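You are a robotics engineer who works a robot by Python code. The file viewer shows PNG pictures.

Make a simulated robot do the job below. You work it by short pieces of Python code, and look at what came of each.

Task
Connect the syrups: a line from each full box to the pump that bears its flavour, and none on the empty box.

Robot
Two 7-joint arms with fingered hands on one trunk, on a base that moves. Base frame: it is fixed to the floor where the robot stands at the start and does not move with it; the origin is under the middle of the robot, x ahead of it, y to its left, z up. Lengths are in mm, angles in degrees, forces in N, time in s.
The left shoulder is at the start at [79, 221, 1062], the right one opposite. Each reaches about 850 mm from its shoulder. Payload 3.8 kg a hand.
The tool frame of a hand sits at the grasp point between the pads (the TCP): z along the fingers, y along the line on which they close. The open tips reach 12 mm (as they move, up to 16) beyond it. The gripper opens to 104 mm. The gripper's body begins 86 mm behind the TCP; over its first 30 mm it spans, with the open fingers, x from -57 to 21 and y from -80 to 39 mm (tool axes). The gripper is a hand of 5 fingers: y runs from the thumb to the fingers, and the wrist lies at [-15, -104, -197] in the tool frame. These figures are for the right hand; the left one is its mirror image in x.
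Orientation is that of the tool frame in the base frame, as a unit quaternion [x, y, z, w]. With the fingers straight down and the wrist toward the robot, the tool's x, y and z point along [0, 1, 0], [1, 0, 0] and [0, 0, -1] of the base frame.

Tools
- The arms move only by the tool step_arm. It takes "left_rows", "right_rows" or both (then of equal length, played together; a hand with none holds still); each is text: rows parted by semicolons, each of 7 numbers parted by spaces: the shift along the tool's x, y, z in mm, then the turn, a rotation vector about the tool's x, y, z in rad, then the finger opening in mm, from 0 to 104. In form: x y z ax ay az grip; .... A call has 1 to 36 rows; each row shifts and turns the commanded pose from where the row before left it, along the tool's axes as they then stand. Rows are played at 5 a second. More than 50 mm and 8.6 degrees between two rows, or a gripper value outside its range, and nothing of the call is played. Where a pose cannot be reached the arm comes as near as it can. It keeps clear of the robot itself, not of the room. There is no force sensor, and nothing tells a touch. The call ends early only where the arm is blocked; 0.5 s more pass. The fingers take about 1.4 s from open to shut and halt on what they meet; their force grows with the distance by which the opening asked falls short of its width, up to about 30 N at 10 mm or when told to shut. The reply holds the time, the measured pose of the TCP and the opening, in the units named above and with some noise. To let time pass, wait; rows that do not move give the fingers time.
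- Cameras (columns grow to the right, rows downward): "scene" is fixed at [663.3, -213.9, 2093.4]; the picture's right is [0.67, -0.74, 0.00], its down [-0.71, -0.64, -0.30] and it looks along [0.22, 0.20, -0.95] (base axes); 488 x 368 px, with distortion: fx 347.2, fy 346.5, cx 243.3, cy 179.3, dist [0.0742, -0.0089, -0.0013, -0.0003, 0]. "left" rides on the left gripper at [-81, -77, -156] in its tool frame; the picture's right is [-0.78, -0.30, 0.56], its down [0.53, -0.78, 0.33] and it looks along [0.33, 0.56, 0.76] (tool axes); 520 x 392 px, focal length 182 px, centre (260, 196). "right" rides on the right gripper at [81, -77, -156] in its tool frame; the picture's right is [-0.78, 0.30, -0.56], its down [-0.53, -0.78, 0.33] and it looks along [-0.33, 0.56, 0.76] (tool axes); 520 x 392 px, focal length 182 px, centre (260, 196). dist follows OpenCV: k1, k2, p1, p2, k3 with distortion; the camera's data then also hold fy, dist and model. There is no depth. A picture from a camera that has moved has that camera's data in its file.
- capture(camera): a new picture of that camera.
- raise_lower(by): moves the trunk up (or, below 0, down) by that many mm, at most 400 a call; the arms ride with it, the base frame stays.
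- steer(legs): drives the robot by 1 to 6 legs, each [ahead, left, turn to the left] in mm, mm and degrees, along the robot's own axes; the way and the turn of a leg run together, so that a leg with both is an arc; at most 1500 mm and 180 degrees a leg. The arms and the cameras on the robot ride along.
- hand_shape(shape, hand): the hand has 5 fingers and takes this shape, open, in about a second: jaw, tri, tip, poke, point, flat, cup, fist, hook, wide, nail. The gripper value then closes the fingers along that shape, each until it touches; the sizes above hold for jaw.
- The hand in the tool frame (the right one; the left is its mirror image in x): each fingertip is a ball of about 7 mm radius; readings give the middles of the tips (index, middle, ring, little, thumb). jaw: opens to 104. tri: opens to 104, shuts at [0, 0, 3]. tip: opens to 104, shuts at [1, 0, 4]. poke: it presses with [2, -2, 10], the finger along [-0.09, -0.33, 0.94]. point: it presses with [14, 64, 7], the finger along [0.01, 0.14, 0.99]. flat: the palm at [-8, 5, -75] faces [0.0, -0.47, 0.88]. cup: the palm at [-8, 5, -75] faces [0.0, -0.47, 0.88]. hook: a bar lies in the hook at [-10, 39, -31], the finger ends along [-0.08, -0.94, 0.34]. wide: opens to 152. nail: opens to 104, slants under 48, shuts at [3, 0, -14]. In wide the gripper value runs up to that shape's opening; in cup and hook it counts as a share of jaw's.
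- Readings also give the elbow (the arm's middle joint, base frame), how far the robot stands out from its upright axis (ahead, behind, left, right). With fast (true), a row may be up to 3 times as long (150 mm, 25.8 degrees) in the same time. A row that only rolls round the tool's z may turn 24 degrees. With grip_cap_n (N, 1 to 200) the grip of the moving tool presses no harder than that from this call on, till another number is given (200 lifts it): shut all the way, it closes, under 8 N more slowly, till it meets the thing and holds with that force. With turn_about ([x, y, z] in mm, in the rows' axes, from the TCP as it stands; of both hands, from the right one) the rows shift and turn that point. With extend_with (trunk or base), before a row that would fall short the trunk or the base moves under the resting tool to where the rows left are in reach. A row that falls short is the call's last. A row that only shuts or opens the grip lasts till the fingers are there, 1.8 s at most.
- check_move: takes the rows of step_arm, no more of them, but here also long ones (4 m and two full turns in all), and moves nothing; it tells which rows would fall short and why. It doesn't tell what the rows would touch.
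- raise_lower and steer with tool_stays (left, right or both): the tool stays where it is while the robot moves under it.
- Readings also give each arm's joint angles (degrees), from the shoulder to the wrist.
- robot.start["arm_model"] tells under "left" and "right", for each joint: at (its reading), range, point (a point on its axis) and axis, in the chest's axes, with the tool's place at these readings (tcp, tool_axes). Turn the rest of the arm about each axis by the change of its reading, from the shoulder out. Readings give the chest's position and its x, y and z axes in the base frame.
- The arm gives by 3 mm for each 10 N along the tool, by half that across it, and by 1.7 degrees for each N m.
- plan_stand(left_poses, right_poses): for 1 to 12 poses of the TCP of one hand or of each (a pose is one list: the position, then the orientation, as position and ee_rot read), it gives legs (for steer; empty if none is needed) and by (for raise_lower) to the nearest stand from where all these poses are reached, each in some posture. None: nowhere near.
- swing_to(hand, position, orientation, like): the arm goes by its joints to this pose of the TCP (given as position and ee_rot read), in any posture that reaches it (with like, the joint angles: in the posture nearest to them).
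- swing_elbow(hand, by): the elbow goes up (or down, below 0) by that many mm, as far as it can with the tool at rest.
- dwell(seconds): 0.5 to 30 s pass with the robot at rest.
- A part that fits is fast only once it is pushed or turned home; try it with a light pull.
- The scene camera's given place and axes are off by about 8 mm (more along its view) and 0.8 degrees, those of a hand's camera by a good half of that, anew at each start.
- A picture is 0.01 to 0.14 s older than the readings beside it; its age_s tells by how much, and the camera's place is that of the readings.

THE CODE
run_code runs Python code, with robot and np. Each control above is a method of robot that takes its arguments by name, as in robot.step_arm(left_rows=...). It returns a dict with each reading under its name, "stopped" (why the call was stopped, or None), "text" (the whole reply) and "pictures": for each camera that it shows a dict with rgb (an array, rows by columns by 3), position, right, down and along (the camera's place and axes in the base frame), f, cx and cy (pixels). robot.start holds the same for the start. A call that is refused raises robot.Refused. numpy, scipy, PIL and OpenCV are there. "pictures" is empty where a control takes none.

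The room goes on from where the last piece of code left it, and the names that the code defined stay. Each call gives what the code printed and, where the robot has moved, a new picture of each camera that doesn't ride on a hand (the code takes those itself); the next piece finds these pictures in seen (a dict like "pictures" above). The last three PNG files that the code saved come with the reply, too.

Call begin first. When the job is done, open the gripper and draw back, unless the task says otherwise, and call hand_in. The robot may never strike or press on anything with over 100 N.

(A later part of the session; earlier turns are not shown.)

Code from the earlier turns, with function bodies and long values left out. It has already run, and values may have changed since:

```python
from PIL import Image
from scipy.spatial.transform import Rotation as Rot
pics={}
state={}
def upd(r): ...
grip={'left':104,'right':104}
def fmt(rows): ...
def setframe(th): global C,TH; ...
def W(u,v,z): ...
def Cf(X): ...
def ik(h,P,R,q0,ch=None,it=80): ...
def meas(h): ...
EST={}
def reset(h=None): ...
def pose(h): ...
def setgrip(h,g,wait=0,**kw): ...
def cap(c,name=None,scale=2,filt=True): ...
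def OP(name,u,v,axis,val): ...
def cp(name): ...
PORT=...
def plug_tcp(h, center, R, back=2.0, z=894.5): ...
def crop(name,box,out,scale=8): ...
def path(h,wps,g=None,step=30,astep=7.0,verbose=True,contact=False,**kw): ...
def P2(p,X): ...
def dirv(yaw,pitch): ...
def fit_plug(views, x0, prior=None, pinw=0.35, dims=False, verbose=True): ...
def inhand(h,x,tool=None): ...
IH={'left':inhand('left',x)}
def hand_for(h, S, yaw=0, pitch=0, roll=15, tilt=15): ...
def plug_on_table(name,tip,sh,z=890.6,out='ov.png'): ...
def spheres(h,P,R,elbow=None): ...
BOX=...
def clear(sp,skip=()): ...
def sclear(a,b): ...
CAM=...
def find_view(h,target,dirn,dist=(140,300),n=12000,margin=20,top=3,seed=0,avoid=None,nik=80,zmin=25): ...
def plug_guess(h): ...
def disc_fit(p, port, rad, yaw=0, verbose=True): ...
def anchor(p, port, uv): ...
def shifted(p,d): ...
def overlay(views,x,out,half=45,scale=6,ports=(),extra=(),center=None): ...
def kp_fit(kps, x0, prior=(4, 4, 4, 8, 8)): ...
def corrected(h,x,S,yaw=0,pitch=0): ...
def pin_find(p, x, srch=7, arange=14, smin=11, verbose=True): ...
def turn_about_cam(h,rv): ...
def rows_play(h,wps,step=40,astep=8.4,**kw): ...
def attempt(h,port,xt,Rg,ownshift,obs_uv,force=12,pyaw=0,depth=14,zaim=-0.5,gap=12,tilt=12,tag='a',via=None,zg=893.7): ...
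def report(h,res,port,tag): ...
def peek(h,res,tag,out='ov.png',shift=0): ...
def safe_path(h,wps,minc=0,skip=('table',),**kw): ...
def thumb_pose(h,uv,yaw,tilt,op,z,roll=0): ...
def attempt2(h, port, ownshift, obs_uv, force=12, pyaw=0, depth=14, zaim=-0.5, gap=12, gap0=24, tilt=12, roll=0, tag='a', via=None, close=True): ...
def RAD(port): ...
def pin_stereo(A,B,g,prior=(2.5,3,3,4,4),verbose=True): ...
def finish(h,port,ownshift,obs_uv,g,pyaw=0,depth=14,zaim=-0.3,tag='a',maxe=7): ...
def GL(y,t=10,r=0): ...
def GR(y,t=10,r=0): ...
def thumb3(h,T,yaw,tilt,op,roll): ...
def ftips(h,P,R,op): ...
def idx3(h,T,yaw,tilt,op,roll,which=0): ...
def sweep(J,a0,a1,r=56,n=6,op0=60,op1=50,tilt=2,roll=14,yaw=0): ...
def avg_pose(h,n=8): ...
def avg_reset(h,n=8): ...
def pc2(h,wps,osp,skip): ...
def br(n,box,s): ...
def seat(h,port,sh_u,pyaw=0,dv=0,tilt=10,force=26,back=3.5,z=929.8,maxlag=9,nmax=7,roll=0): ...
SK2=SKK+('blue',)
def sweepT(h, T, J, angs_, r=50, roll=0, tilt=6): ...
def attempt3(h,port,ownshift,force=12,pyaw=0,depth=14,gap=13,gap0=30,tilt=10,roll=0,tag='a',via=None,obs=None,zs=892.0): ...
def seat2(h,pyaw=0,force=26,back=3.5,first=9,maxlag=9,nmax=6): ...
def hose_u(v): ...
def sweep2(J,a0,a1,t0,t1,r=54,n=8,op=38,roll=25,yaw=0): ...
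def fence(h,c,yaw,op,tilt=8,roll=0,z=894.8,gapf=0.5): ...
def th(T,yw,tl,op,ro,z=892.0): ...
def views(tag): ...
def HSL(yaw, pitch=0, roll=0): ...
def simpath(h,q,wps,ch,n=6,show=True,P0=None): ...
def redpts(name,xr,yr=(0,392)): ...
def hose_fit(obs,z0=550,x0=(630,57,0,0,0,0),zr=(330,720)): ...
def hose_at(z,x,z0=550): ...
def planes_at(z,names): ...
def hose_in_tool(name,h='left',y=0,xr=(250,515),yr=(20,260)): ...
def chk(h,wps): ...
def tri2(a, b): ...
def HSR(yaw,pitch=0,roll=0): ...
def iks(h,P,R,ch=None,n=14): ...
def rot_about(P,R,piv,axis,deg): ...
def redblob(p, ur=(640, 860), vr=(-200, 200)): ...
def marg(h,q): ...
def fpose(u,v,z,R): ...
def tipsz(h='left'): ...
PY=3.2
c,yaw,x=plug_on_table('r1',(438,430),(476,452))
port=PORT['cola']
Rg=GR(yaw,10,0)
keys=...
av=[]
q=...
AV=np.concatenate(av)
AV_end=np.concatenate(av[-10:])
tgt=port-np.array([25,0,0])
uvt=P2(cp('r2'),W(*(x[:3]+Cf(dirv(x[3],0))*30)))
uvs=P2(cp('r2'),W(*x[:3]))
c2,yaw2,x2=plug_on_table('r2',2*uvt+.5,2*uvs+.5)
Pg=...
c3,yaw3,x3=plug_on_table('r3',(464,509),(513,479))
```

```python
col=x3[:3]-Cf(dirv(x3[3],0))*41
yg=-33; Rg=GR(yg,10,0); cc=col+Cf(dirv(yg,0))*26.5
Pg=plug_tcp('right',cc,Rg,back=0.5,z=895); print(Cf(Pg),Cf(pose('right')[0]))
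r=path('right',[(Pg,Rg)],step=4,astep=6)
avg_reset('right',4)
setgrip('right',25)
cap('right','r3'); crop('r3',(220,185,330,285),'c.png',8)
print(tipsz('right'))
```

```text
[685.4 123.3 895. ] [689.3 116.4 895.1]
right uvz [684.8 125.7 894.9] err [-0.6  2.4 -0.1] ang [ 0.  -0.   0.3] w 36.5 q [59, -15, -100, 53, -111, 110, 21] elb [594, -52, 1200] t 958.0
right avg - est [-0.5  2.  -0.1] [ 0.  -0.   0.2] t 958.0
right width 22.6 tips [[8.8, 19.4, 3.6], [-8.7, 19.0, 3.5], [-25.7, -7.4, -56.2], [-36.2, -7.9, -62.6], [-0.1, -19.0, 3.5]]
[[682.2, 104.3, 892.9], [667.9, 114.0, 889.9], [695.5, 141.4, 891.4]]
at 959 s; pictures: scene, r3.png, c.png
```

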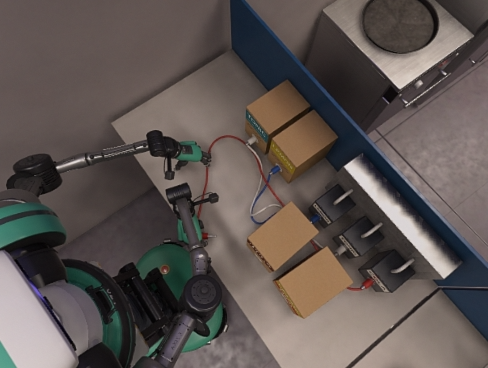

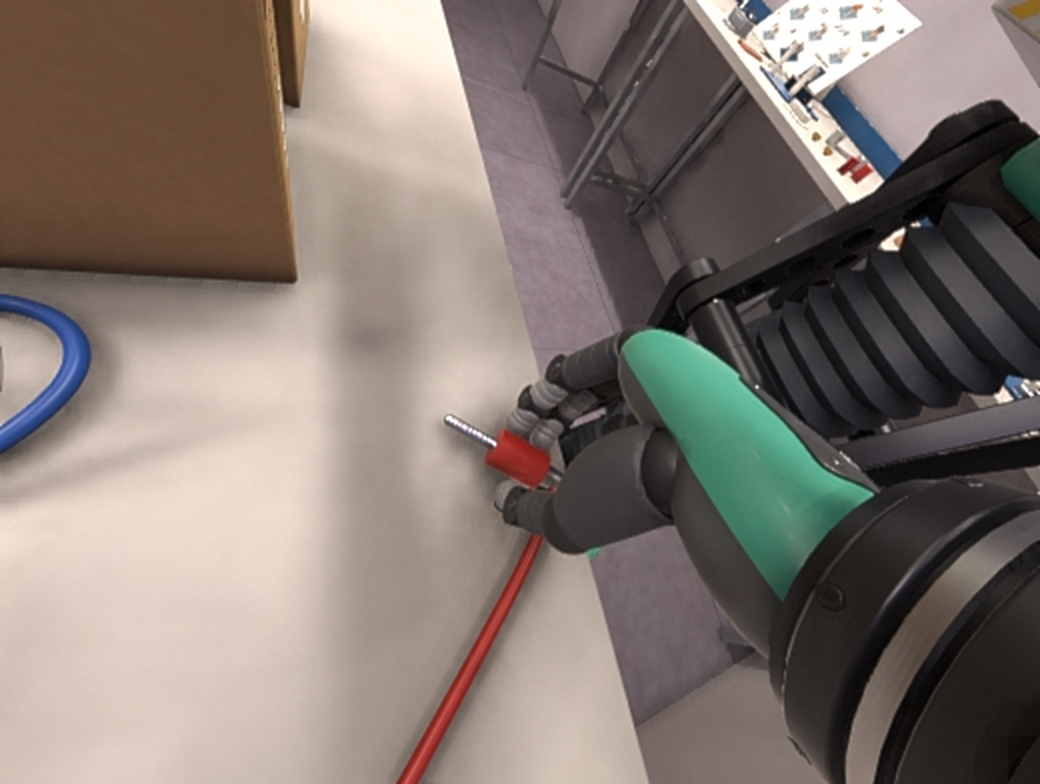

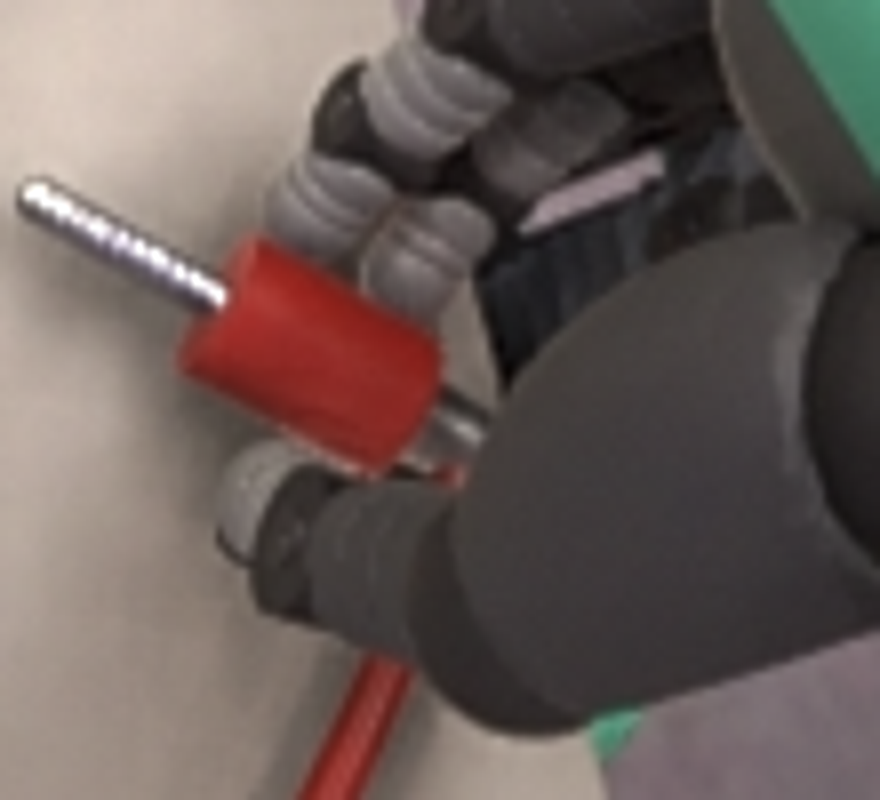

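```python
c4,yaw4,x4=plug_on_table('r3',(447,418),(496,446))
print('in hand',inhand('right',x4),'IH',IH['right'])
P,R=pose('right'); print('centre in tool',R.T@(W(*c4)-P), 'hand yaw',np.degrees(np.arctan2(*(C.T@R[:,0])[[1,0]])))
keys=[(W(703,-20,896),GR(-3,10,0)),(W(703,-53,896),GR(3,10,0)),(W(732,-52,930),GR(3,10,0)),(W(777,-50,930),GR(3,10,0))]
av=[];q=state['right_joint angles']
for Pt,Rt in keys:
    q,ep,ea,el=ik('right',Pt,Rt,q,it=50); av.append(spheres('right',Pt,Rt,el))
AV_end=np.concatenate(av[1:])
BOX['white']=(850,1000,20,120,880,990)
V2=find_view('left',port-np.array([22,0,0]),(-0.48,0.85,0.2),dist=(170,270),avoid=AV_end,margin=25,top=6,seed=1,n=20000,zmin=50)
```

```text
plug [697.65 117.43 890.62 -34.49   0.29] sd [0.16 0.13 0.2  0.55 0.95] tip [722.38 100.44 890.77]
centre [685.7 125.6 890.6] yaw -34.5
in hand (array([14.3,  0. ,  6.8]), array([1. , 0. , 0.2])) IH (array([14.3,  0. ,  6.5]), array([1. , 0. , 0.2]))
centre in tool [-0.  -0.5  4.3] hand yaw -32.6989263004256
0 score 1.92 tcp [ 804.7  150.8 1009.5] z [ 87. -19. -46.] turn 73 cam [614.1 153.2 987.3] px (200, -92) q [-17.  21. -20. 109.  -3.  11.  -8.] elb [ 309.7  385.3 1076.6] (38.1, 'white', 0) 44
1 score 2.03 tcp [803.8 127.3 999.4] z [ 88. -28. -38.] turn 78 cam [615.2 137.1 965.4] px (188, -61) q [-13.  21. -24. 101.   4.  23. -11.] elb [ 325.7  381.3 1072.5] (27.7, 'white', 0) 40
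2 score 2.05 tcp [ 800.7  132.1 1003.3] z [ 84. -28. -46.] turn 72 cam [609.3 134.7 989.5] px (201, -45) q [-16.  19. -22. 106.   4.  15.  -6.] elb [ 312.1  375.5 1072.8] (32.5, 'white', 0) 39
3 score 2.11 tcp [788.2 146.1 957.2] z [ 70.  -2. -71.] turn 53 cam [605.7 102.2 997.4] px (172, -111) q [-22.   7. -19. 112. -35. -11.  20.] elb [ 277.9  314.7 1069. ] (32.8, 'blue', 0) 34
4 score 2.17 tcp [794.6 129.9 985.1] z [ 86.  -2. -50.] turn 68 cam [607.8  87.2 976.3] px (201, -89) q [-25.  -6. -13. 107. -27.  12.  -2.] elb [ 264.3  253.  1074.7] (36.2, 'white', 0) 29
5 score 2.17 tcp [ 783.8  149.2 1009.4] z [ 91. -10. -39.] turn 77 cam [596.  144.  970.2] px (176, -102) q [-23.  14. -16. 111. -16.  16.  -9.] elb [ 275.4  349.9 1075.3] (54.9, 'white', 0) 35
at 959 s; pictures: ov.png
```

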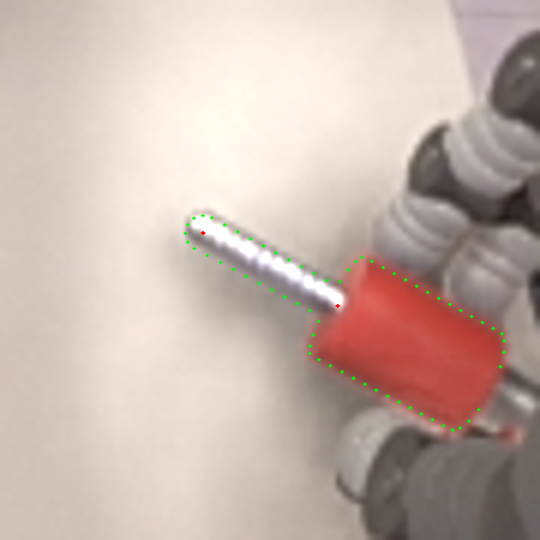

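```python
import io,contextlib
BOX['white']=(850,1000,20,105,880,985)
with contextlib.redirect_stdout(io.StringIO()):
    V=[]
    for sd in range(3): V+=find_view('left',port-np.array([22,0,0]),(-0.40,0.9,0.2),dist=(190,290),avoid=AV_end,margin=22,top=40,seed=sd,n=15000,zmin=45,nik=120)
print(len(V))
Pl,Rl=pose('left'); good=[]
for P_,R_ in V:
    cam=Cf(P_+R_@CAM['left'][0]); d=cam-(port-np.array([22,0,0])); ang=np.degrees(np.arctan2(d[1],-d[0])); el_=np.degrees(np.arcsin(d[2]/np.linalg.norm(d)))
    q,ep,ea,el=ik('left',P_,R_,state['left_joint angles'],it=45)
    turn=np.degrees(Rot.from_matrix(Rl.T@R_).magnitude())
    if ang>56 and q[5]<-12 and turn<95:
        good.append((P_,R_)); p=dict(pics['l16']); 
        t=CAM['left'][1]@(R_.T@(W(*port)-(P_+R_@CAM['left'][0])))
        print(len(good)-1,'tcp',Cf(P_).round(),'cam',cam.round(),'ang',round(ang),round(el_),'D',round(np.linalg.norm(d)),'turn',round(turn),q.round(),'px',(181.5*t[:2]/t[2]).round())
```

```text
110
0 tcp [ 836.  173. 1032.] cam [ 645.  185. 1043.] ang 62 24 D 289 turn 64 [ -4.  37. -25. 116.   9. -12.  -8.] px [ 179. -120.]
1 tcp [ 829.  136. 1007.] cam [ 639.  163. 1019.] ang 59 20 D 265 turn 67 [  0.  35. -33. 113.   6. -15. -13.] px [ 115. -105.]
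2 tcp [ 839.  136. 1012.] cam [ 655.  177. 1047.] ang 63 26 D 280 turn 67 [ 13.  41. -40. 113.  25. -25. -25.] px [  93. -107.]
3 tcp [ 901.  100. 1051.] cam [ 740.  204. 1040.] ang 84 24 D 279 turn 88 [  19.   27.  -29.   91.  102.  -34. -112.] px [ 152. -107.]
4 tcp [829. 165. 990.] cam [ 643.  176. 1037.] ang 61 23 D 281 turn 54 [ -4.  35. -27. 112.  19. -14.  -6.] px [157. -94.]
5 tcp [ 829.  111. 1039.] cam [ 650.  180. 1037.] ang 63 23 D 281 turn 83 [ -6.  -5.   2.  90. 120. -49. -97.] px [168. 125.]
6 tcp [805. 184. 973.] cam [ 638.  157. 1063.] ang 58 29 D 280 turn 37 [ -6.  33. -25. 118.   5. -36.  13.] px [ 163. -119.]
7 tcp [806.  86. 975.] cam [649. 196. 989.] ang 64 13 D 279 turn 76 [  -0.   13.  -13.   89.  107.  -49. -107.] px [81. -3.]
8 tcp [ 862.  100. 1042.] cam [ 704.  209. 1038.] ang 76 23 D 289 turn 81 [  9.   6.  -4.  81. 112. -57. -99.] px [177.  52.]
9 tcp [787. 192. 954.] cam [ 697.  154. 1119.] ang 70 42 D 289 turn 11 [ 10.  36. -31. 113.  28. -64.  26.] px [ 174. -114.]
10 tcp [ 847.   88. 1028.] cam [ 679.  168. 1074.] ang 68 32 D 277 turn 64 [  5.  21. -21.  97. 101. -28. -73.] px [150.  42.]
11 tcp [775.  86. 961.] cam [ 621.  172. 1036.] ang 56 23 D 288 turn 57 [ -2.  29. -27. 101.  99. -25. -69.] px [62. -3.]
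12 tcp [ 910.   83. 1048.] cam [ 754.  190. 1082.] ang 87 33 D 286 turn 73 [ 26.  22. -28.  84.  96. -42. -86.] px [180. -43.]
13 tcp [ 816.   87. 1031.] cam [ 656.  192. 1020.] ang 65 19 D 283 turn 82 [  -1.    5.   -5.   89.  114.  -56. -104.] px [132.  57.]
14 tcp [ 823.   89. 1023.] cam [682. 211. 977.] ang 72 11 D 279 turn 95 [   7.    3.   -2.   76.  116.  -71. -121.] px [134.  32.]
at 959 s; pictures: none, as the robot has not moved
```

```python
tg=W(*(port-np.array([22,0,0])))
Po,Ro=rot_about(*good[2],tg,(0,0,1),-6); Po=Po+W(0,6,-8)
print('obs',Cf(Po),Cf(Po+Ro@CAM['left'][0]),clear(spheres('left',Po,Ro),SK2))
def interp_poses(p0,R0,segs):
    out=[]
    for P1,R1,n in segs:
        rv=Rot.from_matrix(R0.T@R1).as_rotvec()
        for i in range(1,n+1): out.append((p0+(P1-p0)*i/n,R0@Rot.from_rotvec(rv*i/n).as_matrix()))
        p0,R0=P1,R1
    return out
def rows_of(p0,R0,poses,gs):
    rows=[]
    for (P,R),g in zip(poses,gs):
        rows.append([*(R0.T@(P-p0)),*Rot.from_matrix(R0.T@R).as_rotvec(),g]); p0,R0=P,R
    return rows
def plan_both():
    n=Cf(dirv(PY,0)); S=port-n*(30+44); S[2]=892.0
    Pe,Re=hand_for('right',S,yaw=PY,tilt=10,roll=0)
    Pr,Rr=pose('right'); Pl,Rl=pose('left')
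    up=np.array([0,0,1.2])
    R_=interp_poses(Pr,Rr,[(W(693,108,895.6),GR(-31,10,0),1),(W(700,80,896.3),GR(-27,10,0),2),(W(703,0,896.4),GR(-8,10,0),4),(Pe,Re,3),(Pe,Re,1)])
    L_=interp_poses(Pl,Rl,[(Pl,Rl,1),(Pl+W(-3,2,38),Rl,1),(Po,Ro,9)])
    return R_,L_
R_,L_=plan_both(); print(len(R_),len(L_))
qr=state['right_joint angles']; ql=state['left_joint angles']
for (Pr_,Rr_),(Pl_,Rl_) in zip(R_,L_):
    qr,e1,_,elr=ik('right',Pr_,Rr_,qr,it=25); ql,e2,_,ell=ik('left',Pl_,Rl_,ql,it=25)
    a=spheres('right',Pr_,Rr_,elr); b=spheres('left',Pl_,Rl_,ell)
    print(Cf(Pr_).round(),Cf(Pl_).round(),'arms',round(sclear(a,b)),clear(a,SK2),clear(b,SK2),ql.round())
rr=rows_of(*pose('right'),R_,[0]*len(R_)); rl=rows_of(*pose('left'),L_,[98,98]+[30]*9)
print(max(np.linalg.norm(r[:3]) for r in rl),max(np.degrees(np.linalg.norm(r[3:6])) for r in rl))
print(robot.check_move(left_rows=fmt(rl),right_rows=fmt(rr))['text'][:300])
```

```text
obs [ 858.   133.5 1003.6] [ 679.2  193.8 1038.8] (14.0, 'white', 0)
11 11
[693. 108. 896.] [797. 352. 902.] arms 3 (91.4, 'white', 8) (128.0, 'wallL', 15) [  9.  47. -23.  97.  49. -58.  -1.]
[696.  94. 896.] [794. 354. 940.] arms 19 (86.8, 'white', 8) (113.7, 'wallL', 15) [  9.  51. -21. 103.  52. -62.   2.]
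[700.  80. 896.] [801. 330. 947.] arms 14 (82.0, 'cola', 8) (114.5, 'wallL', 15) [  9.  51. -23. 106.  49. -57.  -0.]
[701.  60. 896.] [808. 305. 955.] arms 17 (69.0, 'cola', 8) (116.9, 'wallL', 15) [  9.  51. -25. 109.  47. -53.  -3.]
[702.  40. 896.] [815. 281. 962.] arms 22 (56.1, 'cola', 8) (120.4, 'wallL', 15) [  9.  50. -27. 110.  44. -49.  -6.]
[702.  20. 896.] [823. 256. 969.] arms 31 (43.4, 'cola', 8) (103.2, 'white', 1) [  9.  49. -29. 111.  42. -44. -10.]
[703.  -0. 896.] [830. 232. 976.] arms 42 (31.5, 'cola', 8) (78.9, 'white', 1) [ 10.  48. -31. 112.  40. -40. -15.]
[702. -18. 896.] [837. 207. 983.] arms 53 (22.5, 'cola', 8) (57.0, 'white', 1) [ 12.  46. -34. 111.  39. -35. -20.]
[702. -36. 896.] [844. 183. 990.] arms 67 (17.3, 'cola', 8) (39.2, 'white', 1) [ 14.  45. -37. 110.  40. -30. -26.]
[701. -54. 896.] [851. 158. 997.] arms 83 (17.7, 'cola', 8) (28.3, 'white', 1) [ 17.  45. -42. 109.  41. -25. -32.]
[701. -54. 896.] [ 858.  133. 1004.] arms 71 (17.7, 'cola', 8) (14.0, 'white', 0) [ 22.  44. -47. 106.  45. -19. -40.]
38.17066936798462 7.843201494846635
every row is in reach
left fingertips at the last pose, as now bent (base frame): [[865.0, -86.0, 1018.0], [878.0, -82.0, 1027.0], [850.0, -2.0, 1056.0], [855.0, 3.0, 1067.0], [868.0, 24.0, 982.0]]
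right fingertips at the last pose, as now bent (base frame): [[684.0, -208.0, 894.0], [668.0, -204.0,
at 959 s; pictures: scene
```

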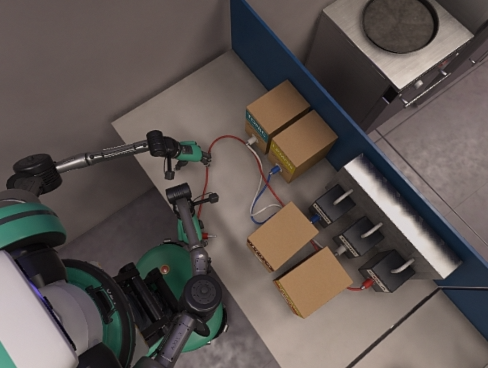

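```python
def plan_both():
    n=Cf(dirv(PY,0)); S=port-n*(30+44); S[2]=892.0
    Pe,Re=hand_for('right',S,yaw=PY,tilt=10,roll=0)
    Pr,Rr=pose('right'); Pl,Rl=pose('left')
    R_=interp_poses(Pr,Rr,[(W(693,110,895.6),GR(-32,10,0),1),(W(700,70,896.3),GR(-27,10,0),2),(W(703,0,896.4),GR(-8,10,0),4),(Pe,Re,4),(Pe,Re,1)])
    L_=interp_poses(Pl,Rl,[(Pl,Rl,2),(Pl+W(-3,10,38),Rl,1),(Po,Ro,9)])
    return R_,L_
def attempt4(port,ownshift,tag,force=12,depth=14,gap=13,gap0=44):
    h='right'; o='left'; pyaw=PY; n=Cf(dirv(pyaw,0)); ownshift=np.array(ownshift,float)
    R_,L_=plan_both(); rr=rows_of(*pose('right'),R_,[0]*len(R_)); rl=rows_of(*pose('left'),L_,[98,98,98]+[30]*9)
    t=robot.check_move(left_rows=fmt(rl),right_rows=fmt(rr))['text']
    if 'every row' not in t: print(t[:500]); return
    t0=state['time_s']
    setgrip(h,0,grip_cap_n=force)
    if not 14<state['right_width']<23: print('odd width'); return
    r=upd(robot.step_arm(left_rows=fmt(rl),right_rows=fmt(rr))); grip['left']=30
    if r.get('stopped') or 'short' in r['text']: print(r['text'][-900:]); reset(); return
    EST['right']=[R_[-1][0],R_[-1][1],1.0]; reset('left')
    print('carried',state['time_s']-t0,'err',Cf(meas(h)[0]-pose(h)[0]),'w',state['right_width'])
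    cap(h,h[0]+tag+'1',0); cap(o,o[0]+tag+'1',0); uvO=disc_fit(cp(o[0]+tag+'1'),port,RAD(port),pyaw)
    B=shifted(cp(h[0]+tag+'1'),ownshift); g=plug_guess(h)+np.r_[ownshift,0,0]
    a,b,s=pin_find(B,g)
    if s<0.07: print('pin not found'); return None
    x1=kp_fit([(B,a,27),(B,b,None)],g,prior=(3,3,0.4,6,0.7))
    S=port-n*(30+gap); S[2]+=0.3
    P,R=corrected(h,x1,S,pyaw,-0.3); Pm=P-W(*n)*(gap0-gap)*0.75-np.array([0,0,12])
    rows_play(h,[(Pm,R),(P,R)],step=24)
    res=finish(h,port,ownshift,uvO,np.array([*S,pyaw,0]),pyaw=pyaw,depth=depth,tag=tag)
    print('total',state['time_s']-t0)
    return res
avg_reset('right',4); avg_reset('left',4)
res=attempt4(port,(0,0,0),'k')
if res: report('right',res,port,'k')
cap('left','l20'); cap('right','r20')
```

```text
right avg - est [ 0.7 -2.2 -0.7] [-0.1  0.  -0.2] t 959.1
left avg - est [ 0.6 -0.3  3.5] [-0.2 -0.8 -0. ] t 959.1
right width 15.8 tips [[9.2, 14.2, 4.3], [-9.2, 15.2, 4.5], [-24.9, -7.5, -61.0], [-36.8, -8.5, -66.5], [-0.3, -16.3, 2.7]]
carried 4.2999999999999545 err [-0.7 -0.9 -0.4] w 14.6
disc shift px [ 0.53 -0.15] radius 20.03 rms 0.05
pin score 0.157 shift [1.8 3.8] turn -2.5
plug [713.37 -51.65 891.99   5.7   -0.  ] sd [0.41 0.76 0.4  2.06 0.7 ] tip [743.22 -48.67 891.99] res [-0.04 -0.04 -0.02]
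disc shift px [ 0.31 -0.11] radius 20.0 rms 0.07
anchor shift [ 0.2 -0.   0.3]
pin score 0.120 shift [2.2 1. ] turn 2.0
pin score 0.113 shift [ 0.  -2.5] turn -2.0
plug [745.13 -49.72 929.2    1.59  -1.53] sd [0.28 0.83 0.84 2.12 2.21] tip [775.1  -48.89 928.39] res [ 0.1   0.12 -0.24 -0.17  0.12  0.28]
correction [ 0.1 -1.  -2.8]
pushed 1.3000000000000682 err [-3.  -1.1  2.2] w 14.4
total 7.600000000000023
at 967 s; pictures: scene, ov.png, l20.png, r20.png
```

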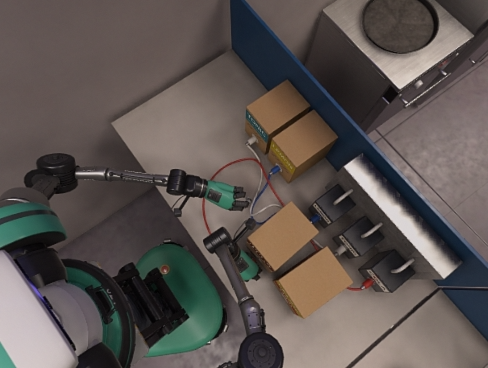

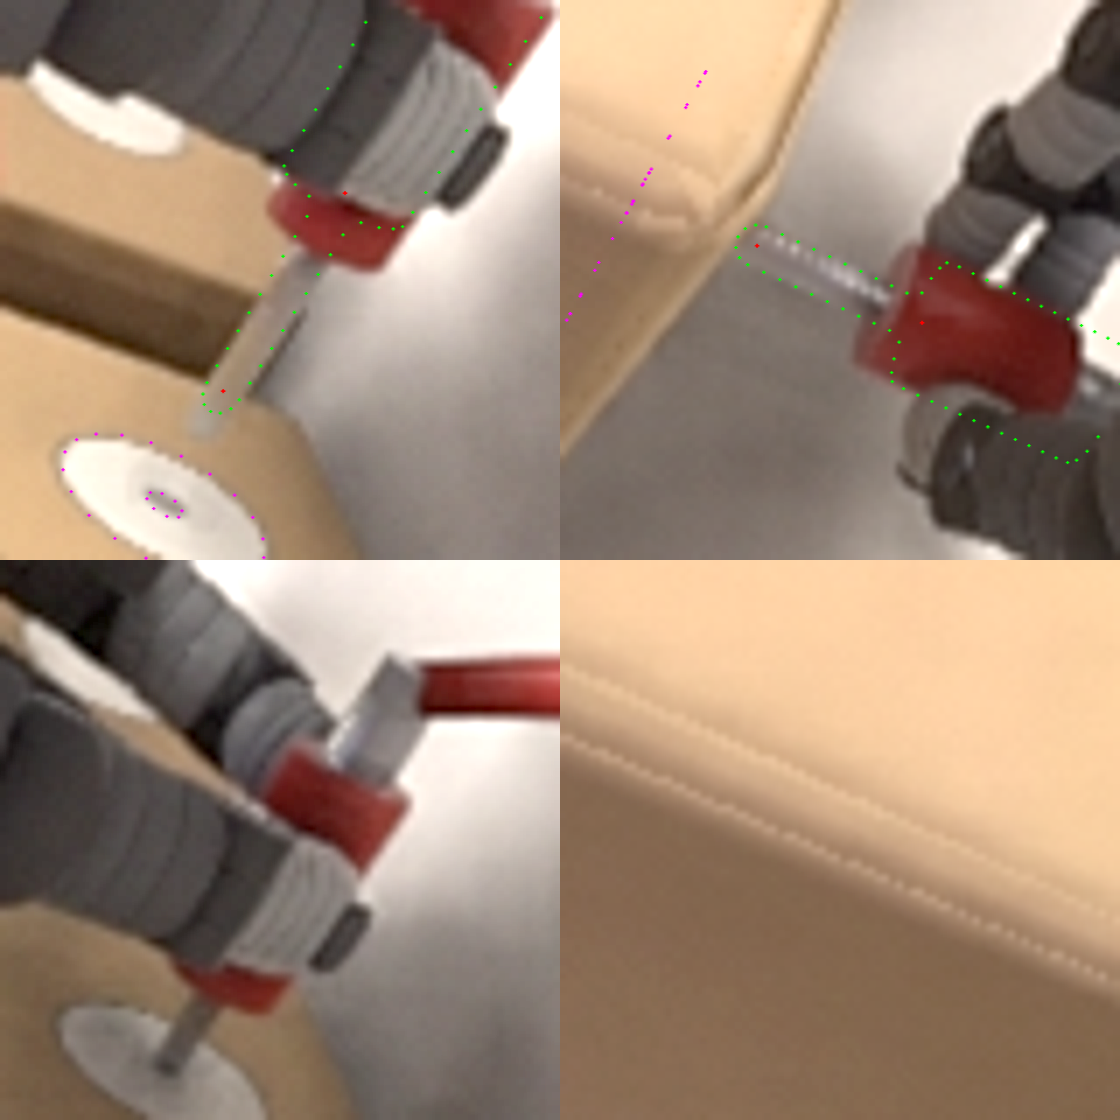

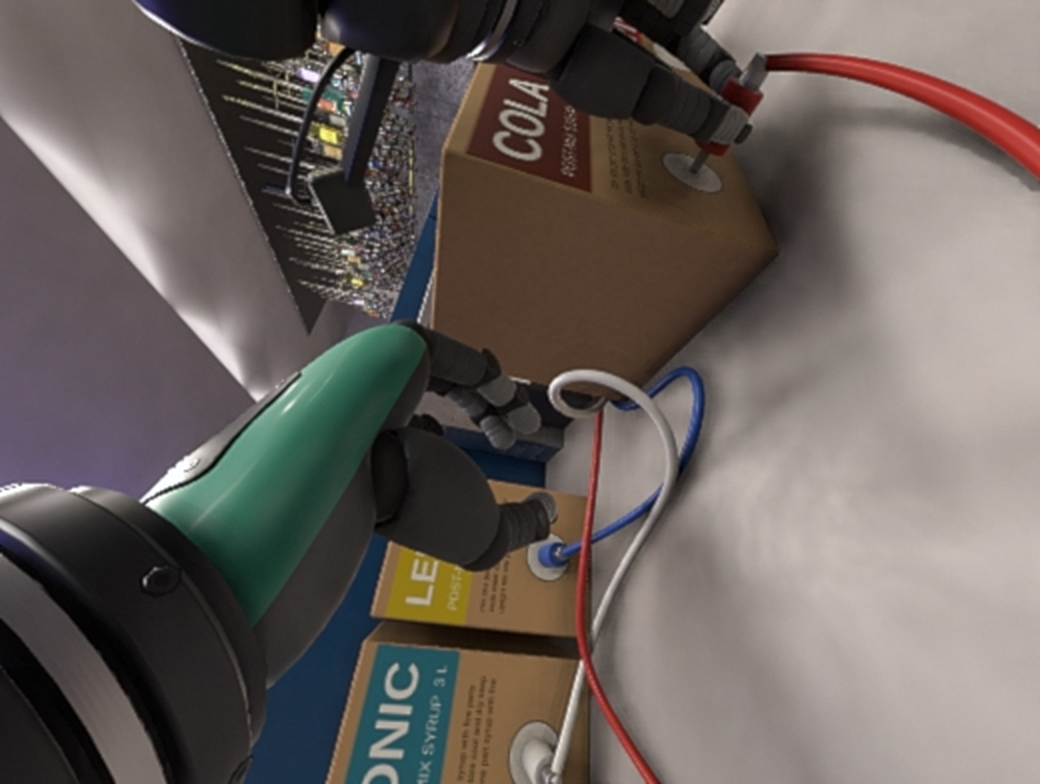

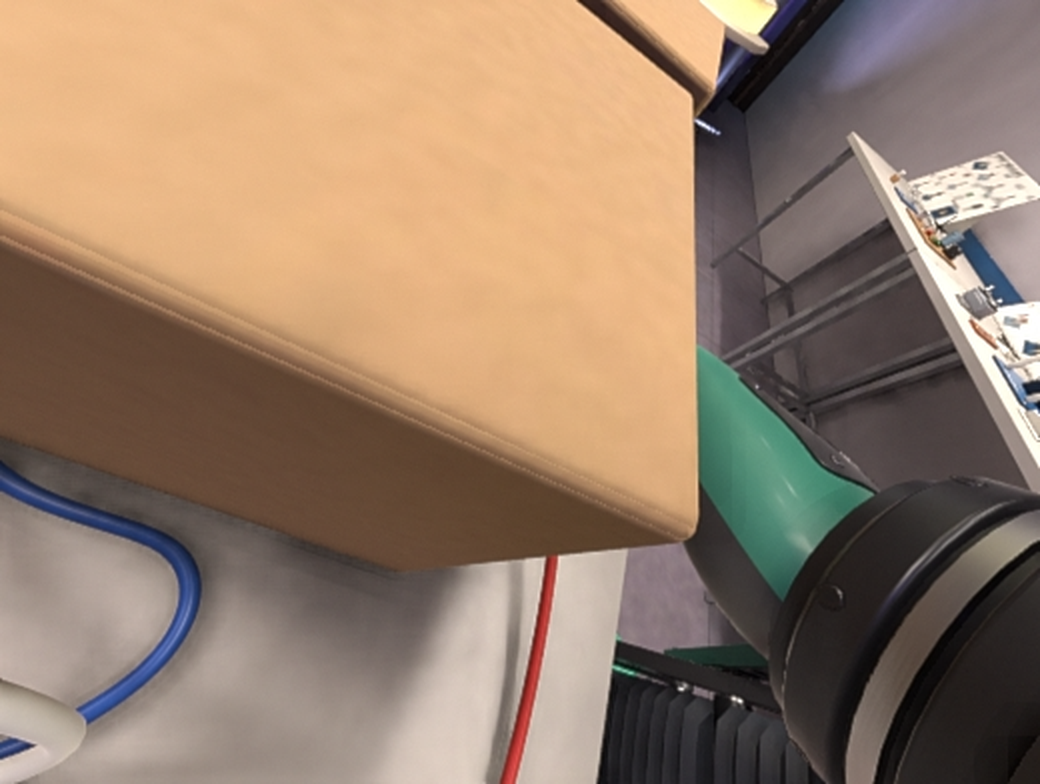

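```python
n=Cf(dirv(PY,0)); h='right'
def lcrop(name,out):
    crop(name,(310,15,410,115),out,6)
p,R=pose(h); T0=Cf(p); print(T0,Cf(meas(h)[0]),state['right_width'])
rows_play(h,[(p+W(0,-0.5,2.0),R)],step=4,grip_cap_n=24)
ims=[]
for k in range(6):
    p,R=pose(h); rows_play(h,[(p+W(*(n*4.0)),R)],step=4)
    e=Cf(meas(h)[0]-pose(h)[0]); adv=(Cf(meas(h)[0])-T0)@n; print('advance',round(adv,1),'err',e,'w',state[h+'_width'])
    cap('left','l21',0); ims.append(np.array(Image.fromarray(pics['l21']['rgb'].astype(np.uint8)).crop((325,20,400,105)).resize((375,425),Image.BICUBIC)))
    if -e@n>8.5 or state[h+'_width']<10: break
while len(ims)%3: ims.append(ims[-1]*0)
Image.fromarray(np.concatenate([np.concatenate(ims[i:i+3],1) for i in range(0,len(ims),3)],0)).save('c.png')
```

```text
[765.  -52.6 927.4] [762.  -53.7 929.6] 14.4
advance -2.0 err [-6.  -0.4  1.1] w 12.0
advance 1.0 err [-6.9 -1.9  1.5] w 11.6
advance 5.7 err [-6.2 -1.3  1.6] w 11.6
advance 10.1 err [-5.8 -0.6  1.1] w 11.7
advance 11.6 err [-8.4 -0.   1.7] w 11.7
advance 17.2 err [-6.8 -0.7  0.9] w 11.8
at 972 s; pictures: scene, c.png
```

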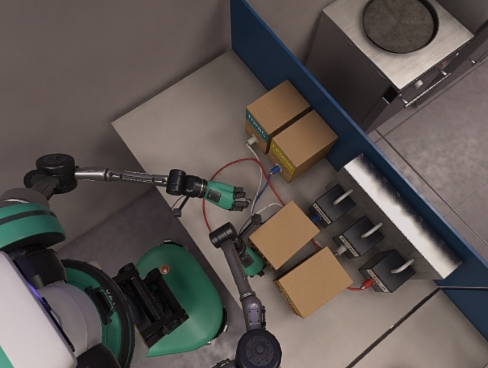

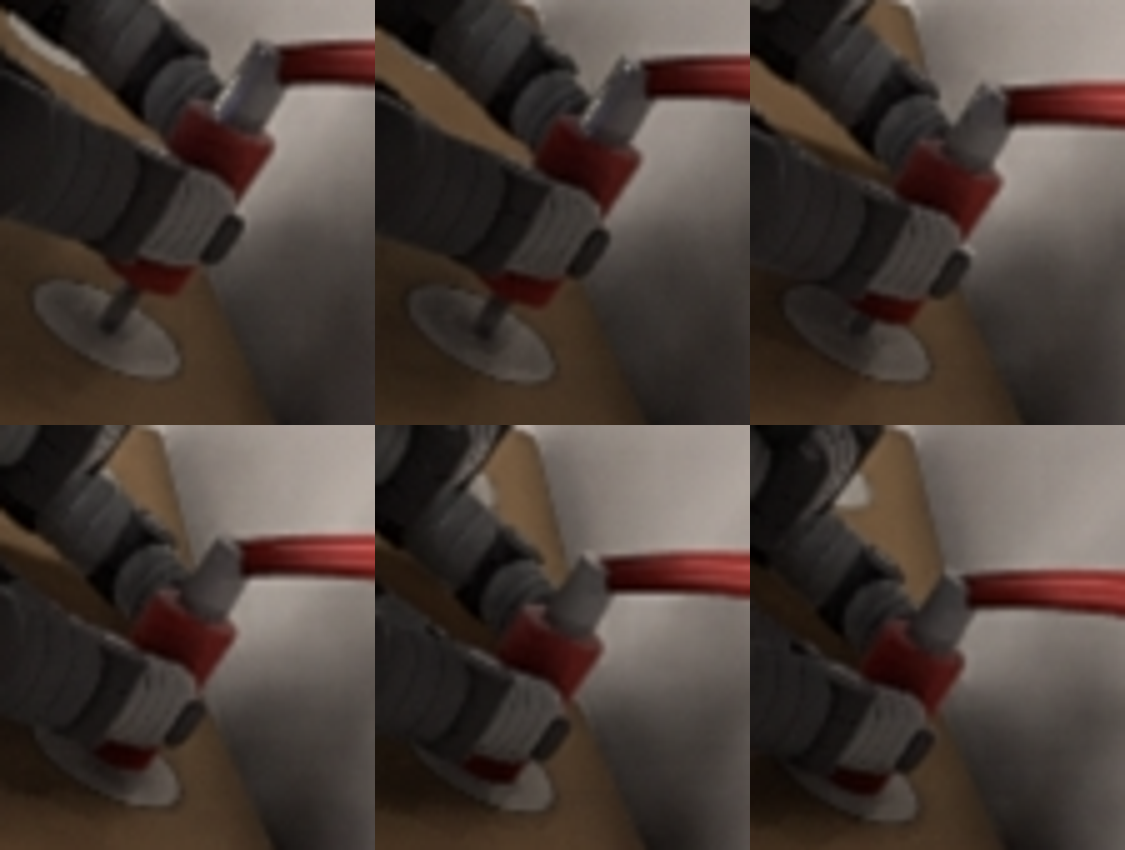

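```python
p,R=pose(h); rows_play(h,[(p+W(*(n*(-6.5))),R)],step=4)
setgrip(h,36)
p,R=pose(h); path(h,[(p+W(*(-n*6+np.array([0,0,14]))),R),(p+W(*(-n*30+np.array([0,0,45]))),R),(p+W(*(-n*75+np.array([0,0,60]))),GR(PY,18,0))],step=10)
avg_reset('right',4); avg_reset('left',4)
cap('left','l22'); cap('right','r22'); crop('l22',(310,30,410,120),'c.png',8)
```

```text
right width 37.1 tips [[9.1, 28.9, 3.7], [-9.0, 24.2, 4.4], [-24.9, -5.5, -56.8], [-37.6, -8.5, -62.8], [-0.2, -26.2, 3.0]]
right uvz [705.  -56.9 991.6] err [-2.6 -0.6  2.2] ang [ 0.2 -0.2 -0. ] w 35.0 q [87, 24, -119, 118, -120, 104, 12] elb [638, -250, 1322] t 976.7
right avg - est [-0.9 -0.2  0.8] [ 0.1 -0.1 -0. ] t 976.7
left avg - est [ 0.1  0.  -0.2] [-0.   0.1 -0. ] t 976.7
at 977 s; pictures: scene, l22.png, r22.png, c.png
```

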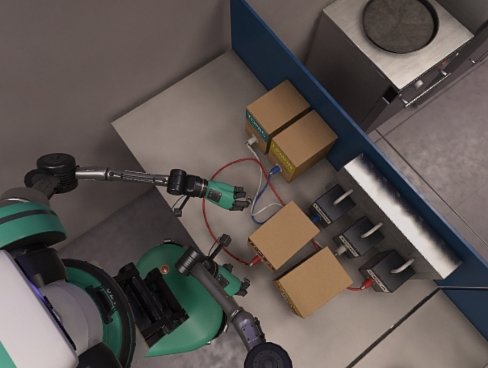

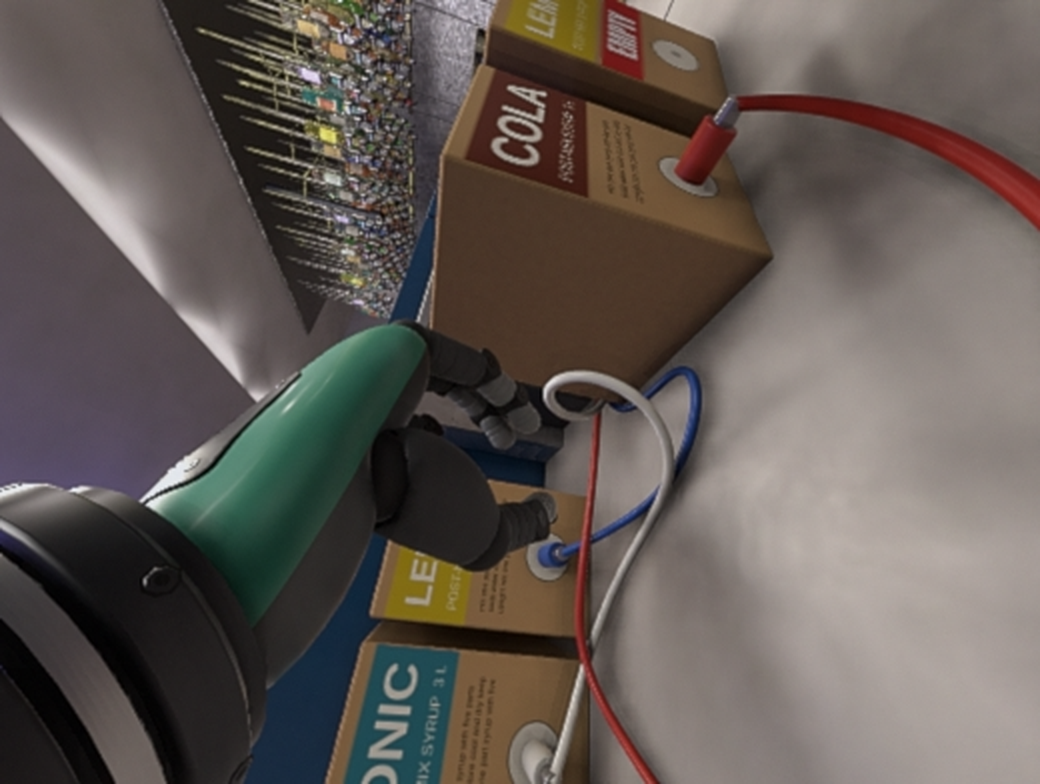

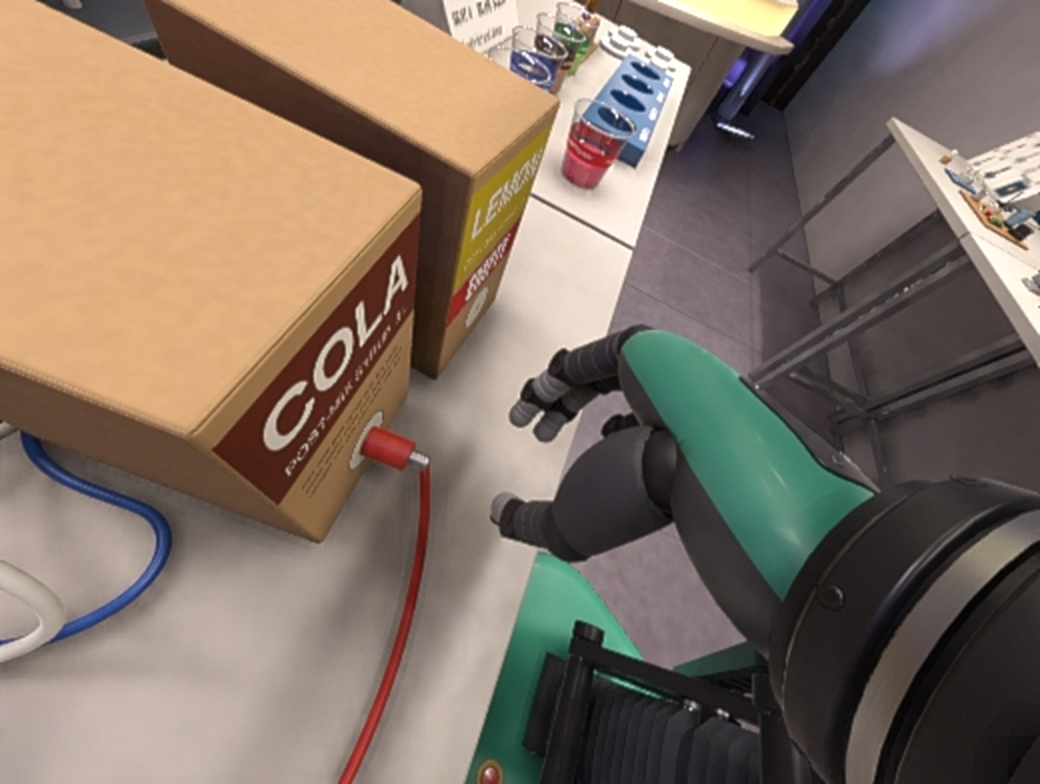

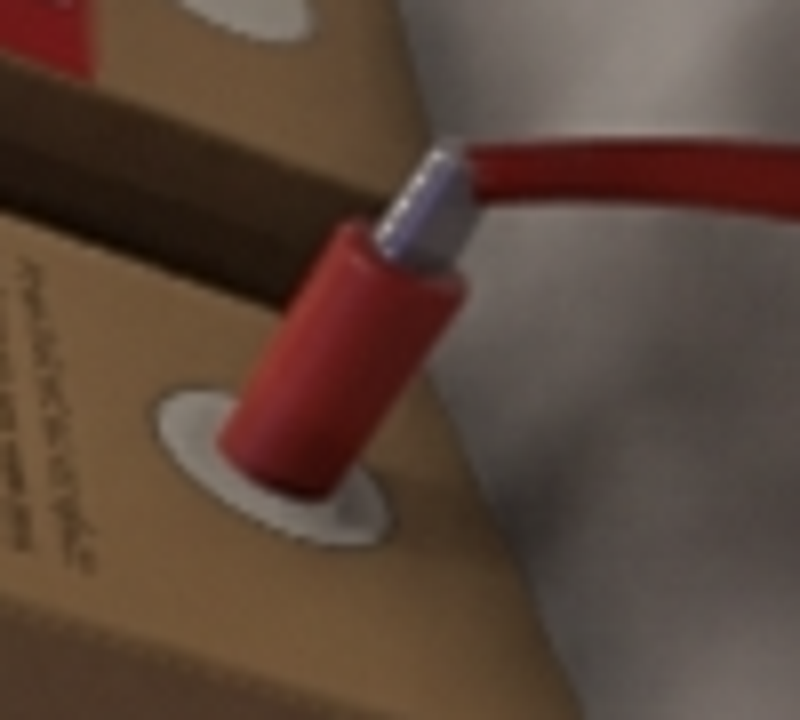

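```python
pn=port+n*6
uvA=disc_fit(cp('l22'),pn,20,PY); uvB=disc_fit(cp('r22'),pn,20,PY)
print(tri2(('l22',*uvA,1),('r22',*uvB,1)),OP('l22',2*uvA[0]+.5,2*uvA[1]+.5,2,925.9),OP('r22',2*uvB[0]+.5,2*uvB[1]+.5,2,925.9))
A=anchor(cp('l22'),pn,uvA); B=anchor(cp('r22'),pn,uvB)
xf=fit_plug([A,B],[*(pn-n*1),PY,0],prior=[3,3,3,5,5],pinw=0)
print('gap',(pn-xf[:3])@n)
overlay([A,B],xf,'ov.png',half=32,scale=9,ports=[pn])
```

```text
disc shift px [ 0.58 -1.93] radius 19.94 rms 0.05
disc shift px [ 1.98 -1.02] radius 19.62 rms 0.06
(array([795.3, -51.1, 925.6]), [0.0, 0.0]) [795.  -50.4 925.9] [795.2 -51.  925.9]
anchor shift [ 1.8  1.  -0.4]
anchor shift [ 1.4  2.2 -0.3]
plug [796.26 -48.49 926.18   5.32   1.16] sd [0.11 0.16 0.21 0.52 0.72] tip [826.13 -45.71 926.79]
gap 0.21774745056695607
at 977 s; pictures: ov.png
```

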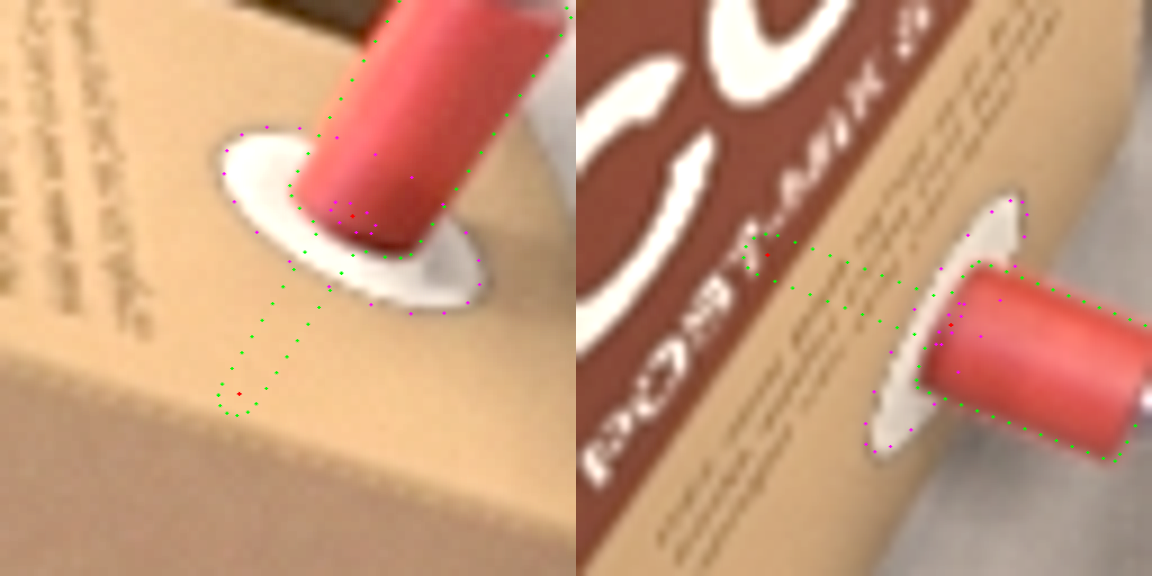

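```python
BOX['cola']=(794,978,-113,20,880,1069); BOX['plug6']=(745,796,-62,-38,912,940)
BOX.pop('leg1',None); BOX.pop('blue',None)
print('left: boxes'); VA=find_view('left',(1030,228,926),(-0.35,0.15,0.9),dist=(150,230),margin=25,top=2,zmin=60)
print('right: pumps'); VB=find_view('right',(1030,-255,926),(-0.15,-0.3,0.95),dist=(190,270),margin=22,top=2,zmin=60)
print('right: pL'); VC=find_view('right',(1030,-90,926),(-0.1,0.0,1),dist=(200,280),margin=22,top=2,zmin=60)
```

```text
left: boxes
0 score 1.82 tcp [982.3 371.3 961.8] z [ 18.  -4. -98.] turn 119 cam [ 957.2  266.  1120.3] px (189, 52) q [ 30.   0.   5.  70. -26. -63.  48.] elb [ 536.2  290.7 1113.3] (31.3, 'tonic', 1) 152
1 score 1.84 tcp [941.2 370.5 967.8] z [-37.  17. -91.] turn 112 cam [ 966.   236.8 1103.1] px (171, -108) q [ 45.   6.  -8.  53. -17. -86.  24.] elb [ 590.6  311.  1166. ] (30.2, 'tonic', 3) 153
right: pumps
0 score 1.3 tcp [ 974.4 -396.5  969.6] z [ 11.  -9. -99.] turn 21 cam [1009.1 -283.7 1120.9] px (203, 139) q [  79.   36. -111.   46. -127.   62.  -75.] elb [ 607.4 -304.4 1290.1] (26.4, 'empty', 6) 331
1 score 1.33 tcp [ 983.1 -387.1  964.6] z [ 16.  10. -98.] turn 21 cam [1004.1 -301.6 1135.1] px (159, 112) q [  78.   40. -106.   47. -120.   53.  -81.] elb [ 597.2 -319.7 1289.4] (40.7, 'pC', 0) 360
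right: pL
0 score 1.82 tcp [1029.2 -227.4 1052. ] z [-13. -22. -97.] turn 54 cam [1046.9  -84.6 1179. ] px (204, 83) q [  85.   11. -110.   27. -118.   70. -113.] elb [ 652.2 -182.2 1313.1] (24.2, 'empty', 4) 249
1 score 1.89 tcp [1005.6 -232.8 1084.8] z [-37. -40. -84.] turn 85 cam [1010.3  -74.1 1192.7] px (201, -60) q [  86.    3. -108.   12. -110.   73. -156.] elb [ 654.  -144.8 1318.7] (25.5, 'empty', 0) 238
at 977 s; pictures: none, as the robot has not moved
```

```python
SK=('table',)
Pv,Rv=VA[1]; Pv=Pv+W(0,0,35)
Pl,Rl=pose('left')
safe_path('left',[(Pl+W(-10,70,50),Rl),(W(880,330,1040),Rv),(Pv,Rv)],minc=10,skip=SK,step=35)
avg_reset('left',4); cap('left','l23')
safe_path('right',[(W(705,-80,1120),GR(0,15,0)),(W(860,-200,1130),GR(0,8,0)),(W(965,-230,1112),GR(0,6,0))],minc=12,skip=SK,step=40)
avg_reset('right',4); cap('right','r23')
```

```text
path clearance (19.9, 'white', 0, array([ 857.,  140., 1004.])) other arm 95
left uvz [ 944.1  370.7 1005.6] err [2.9 0.1 2.8] ang [-0.1  0.3  0.2] w 30.5 q [49, 12, -20, 57, -4, -92, 28] elb [599, 340, 1180] t 981.6
left avg - est [1.2 0.  1.2] [-0.   0.2  0.1] t 981.6
path clearance (23.0, 'empty', 0, array([ 965., -230., 1112.])) other arm 183
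right uvz [ 964.9 -229.9 1111.3] err [-0.1  0.1 -0.7] ang [-0.1  0.2 -0.1] w 35.0 q [102, 24, -122, 58, -101, 89, -54] elb [636, -249, 1388] t 984.7
right avg - est [-0.   0.  -0.2] [-0.1  0.1 -0.1] t 984.7
at 985 s; pictures: scene, l23.png, r23.png
```

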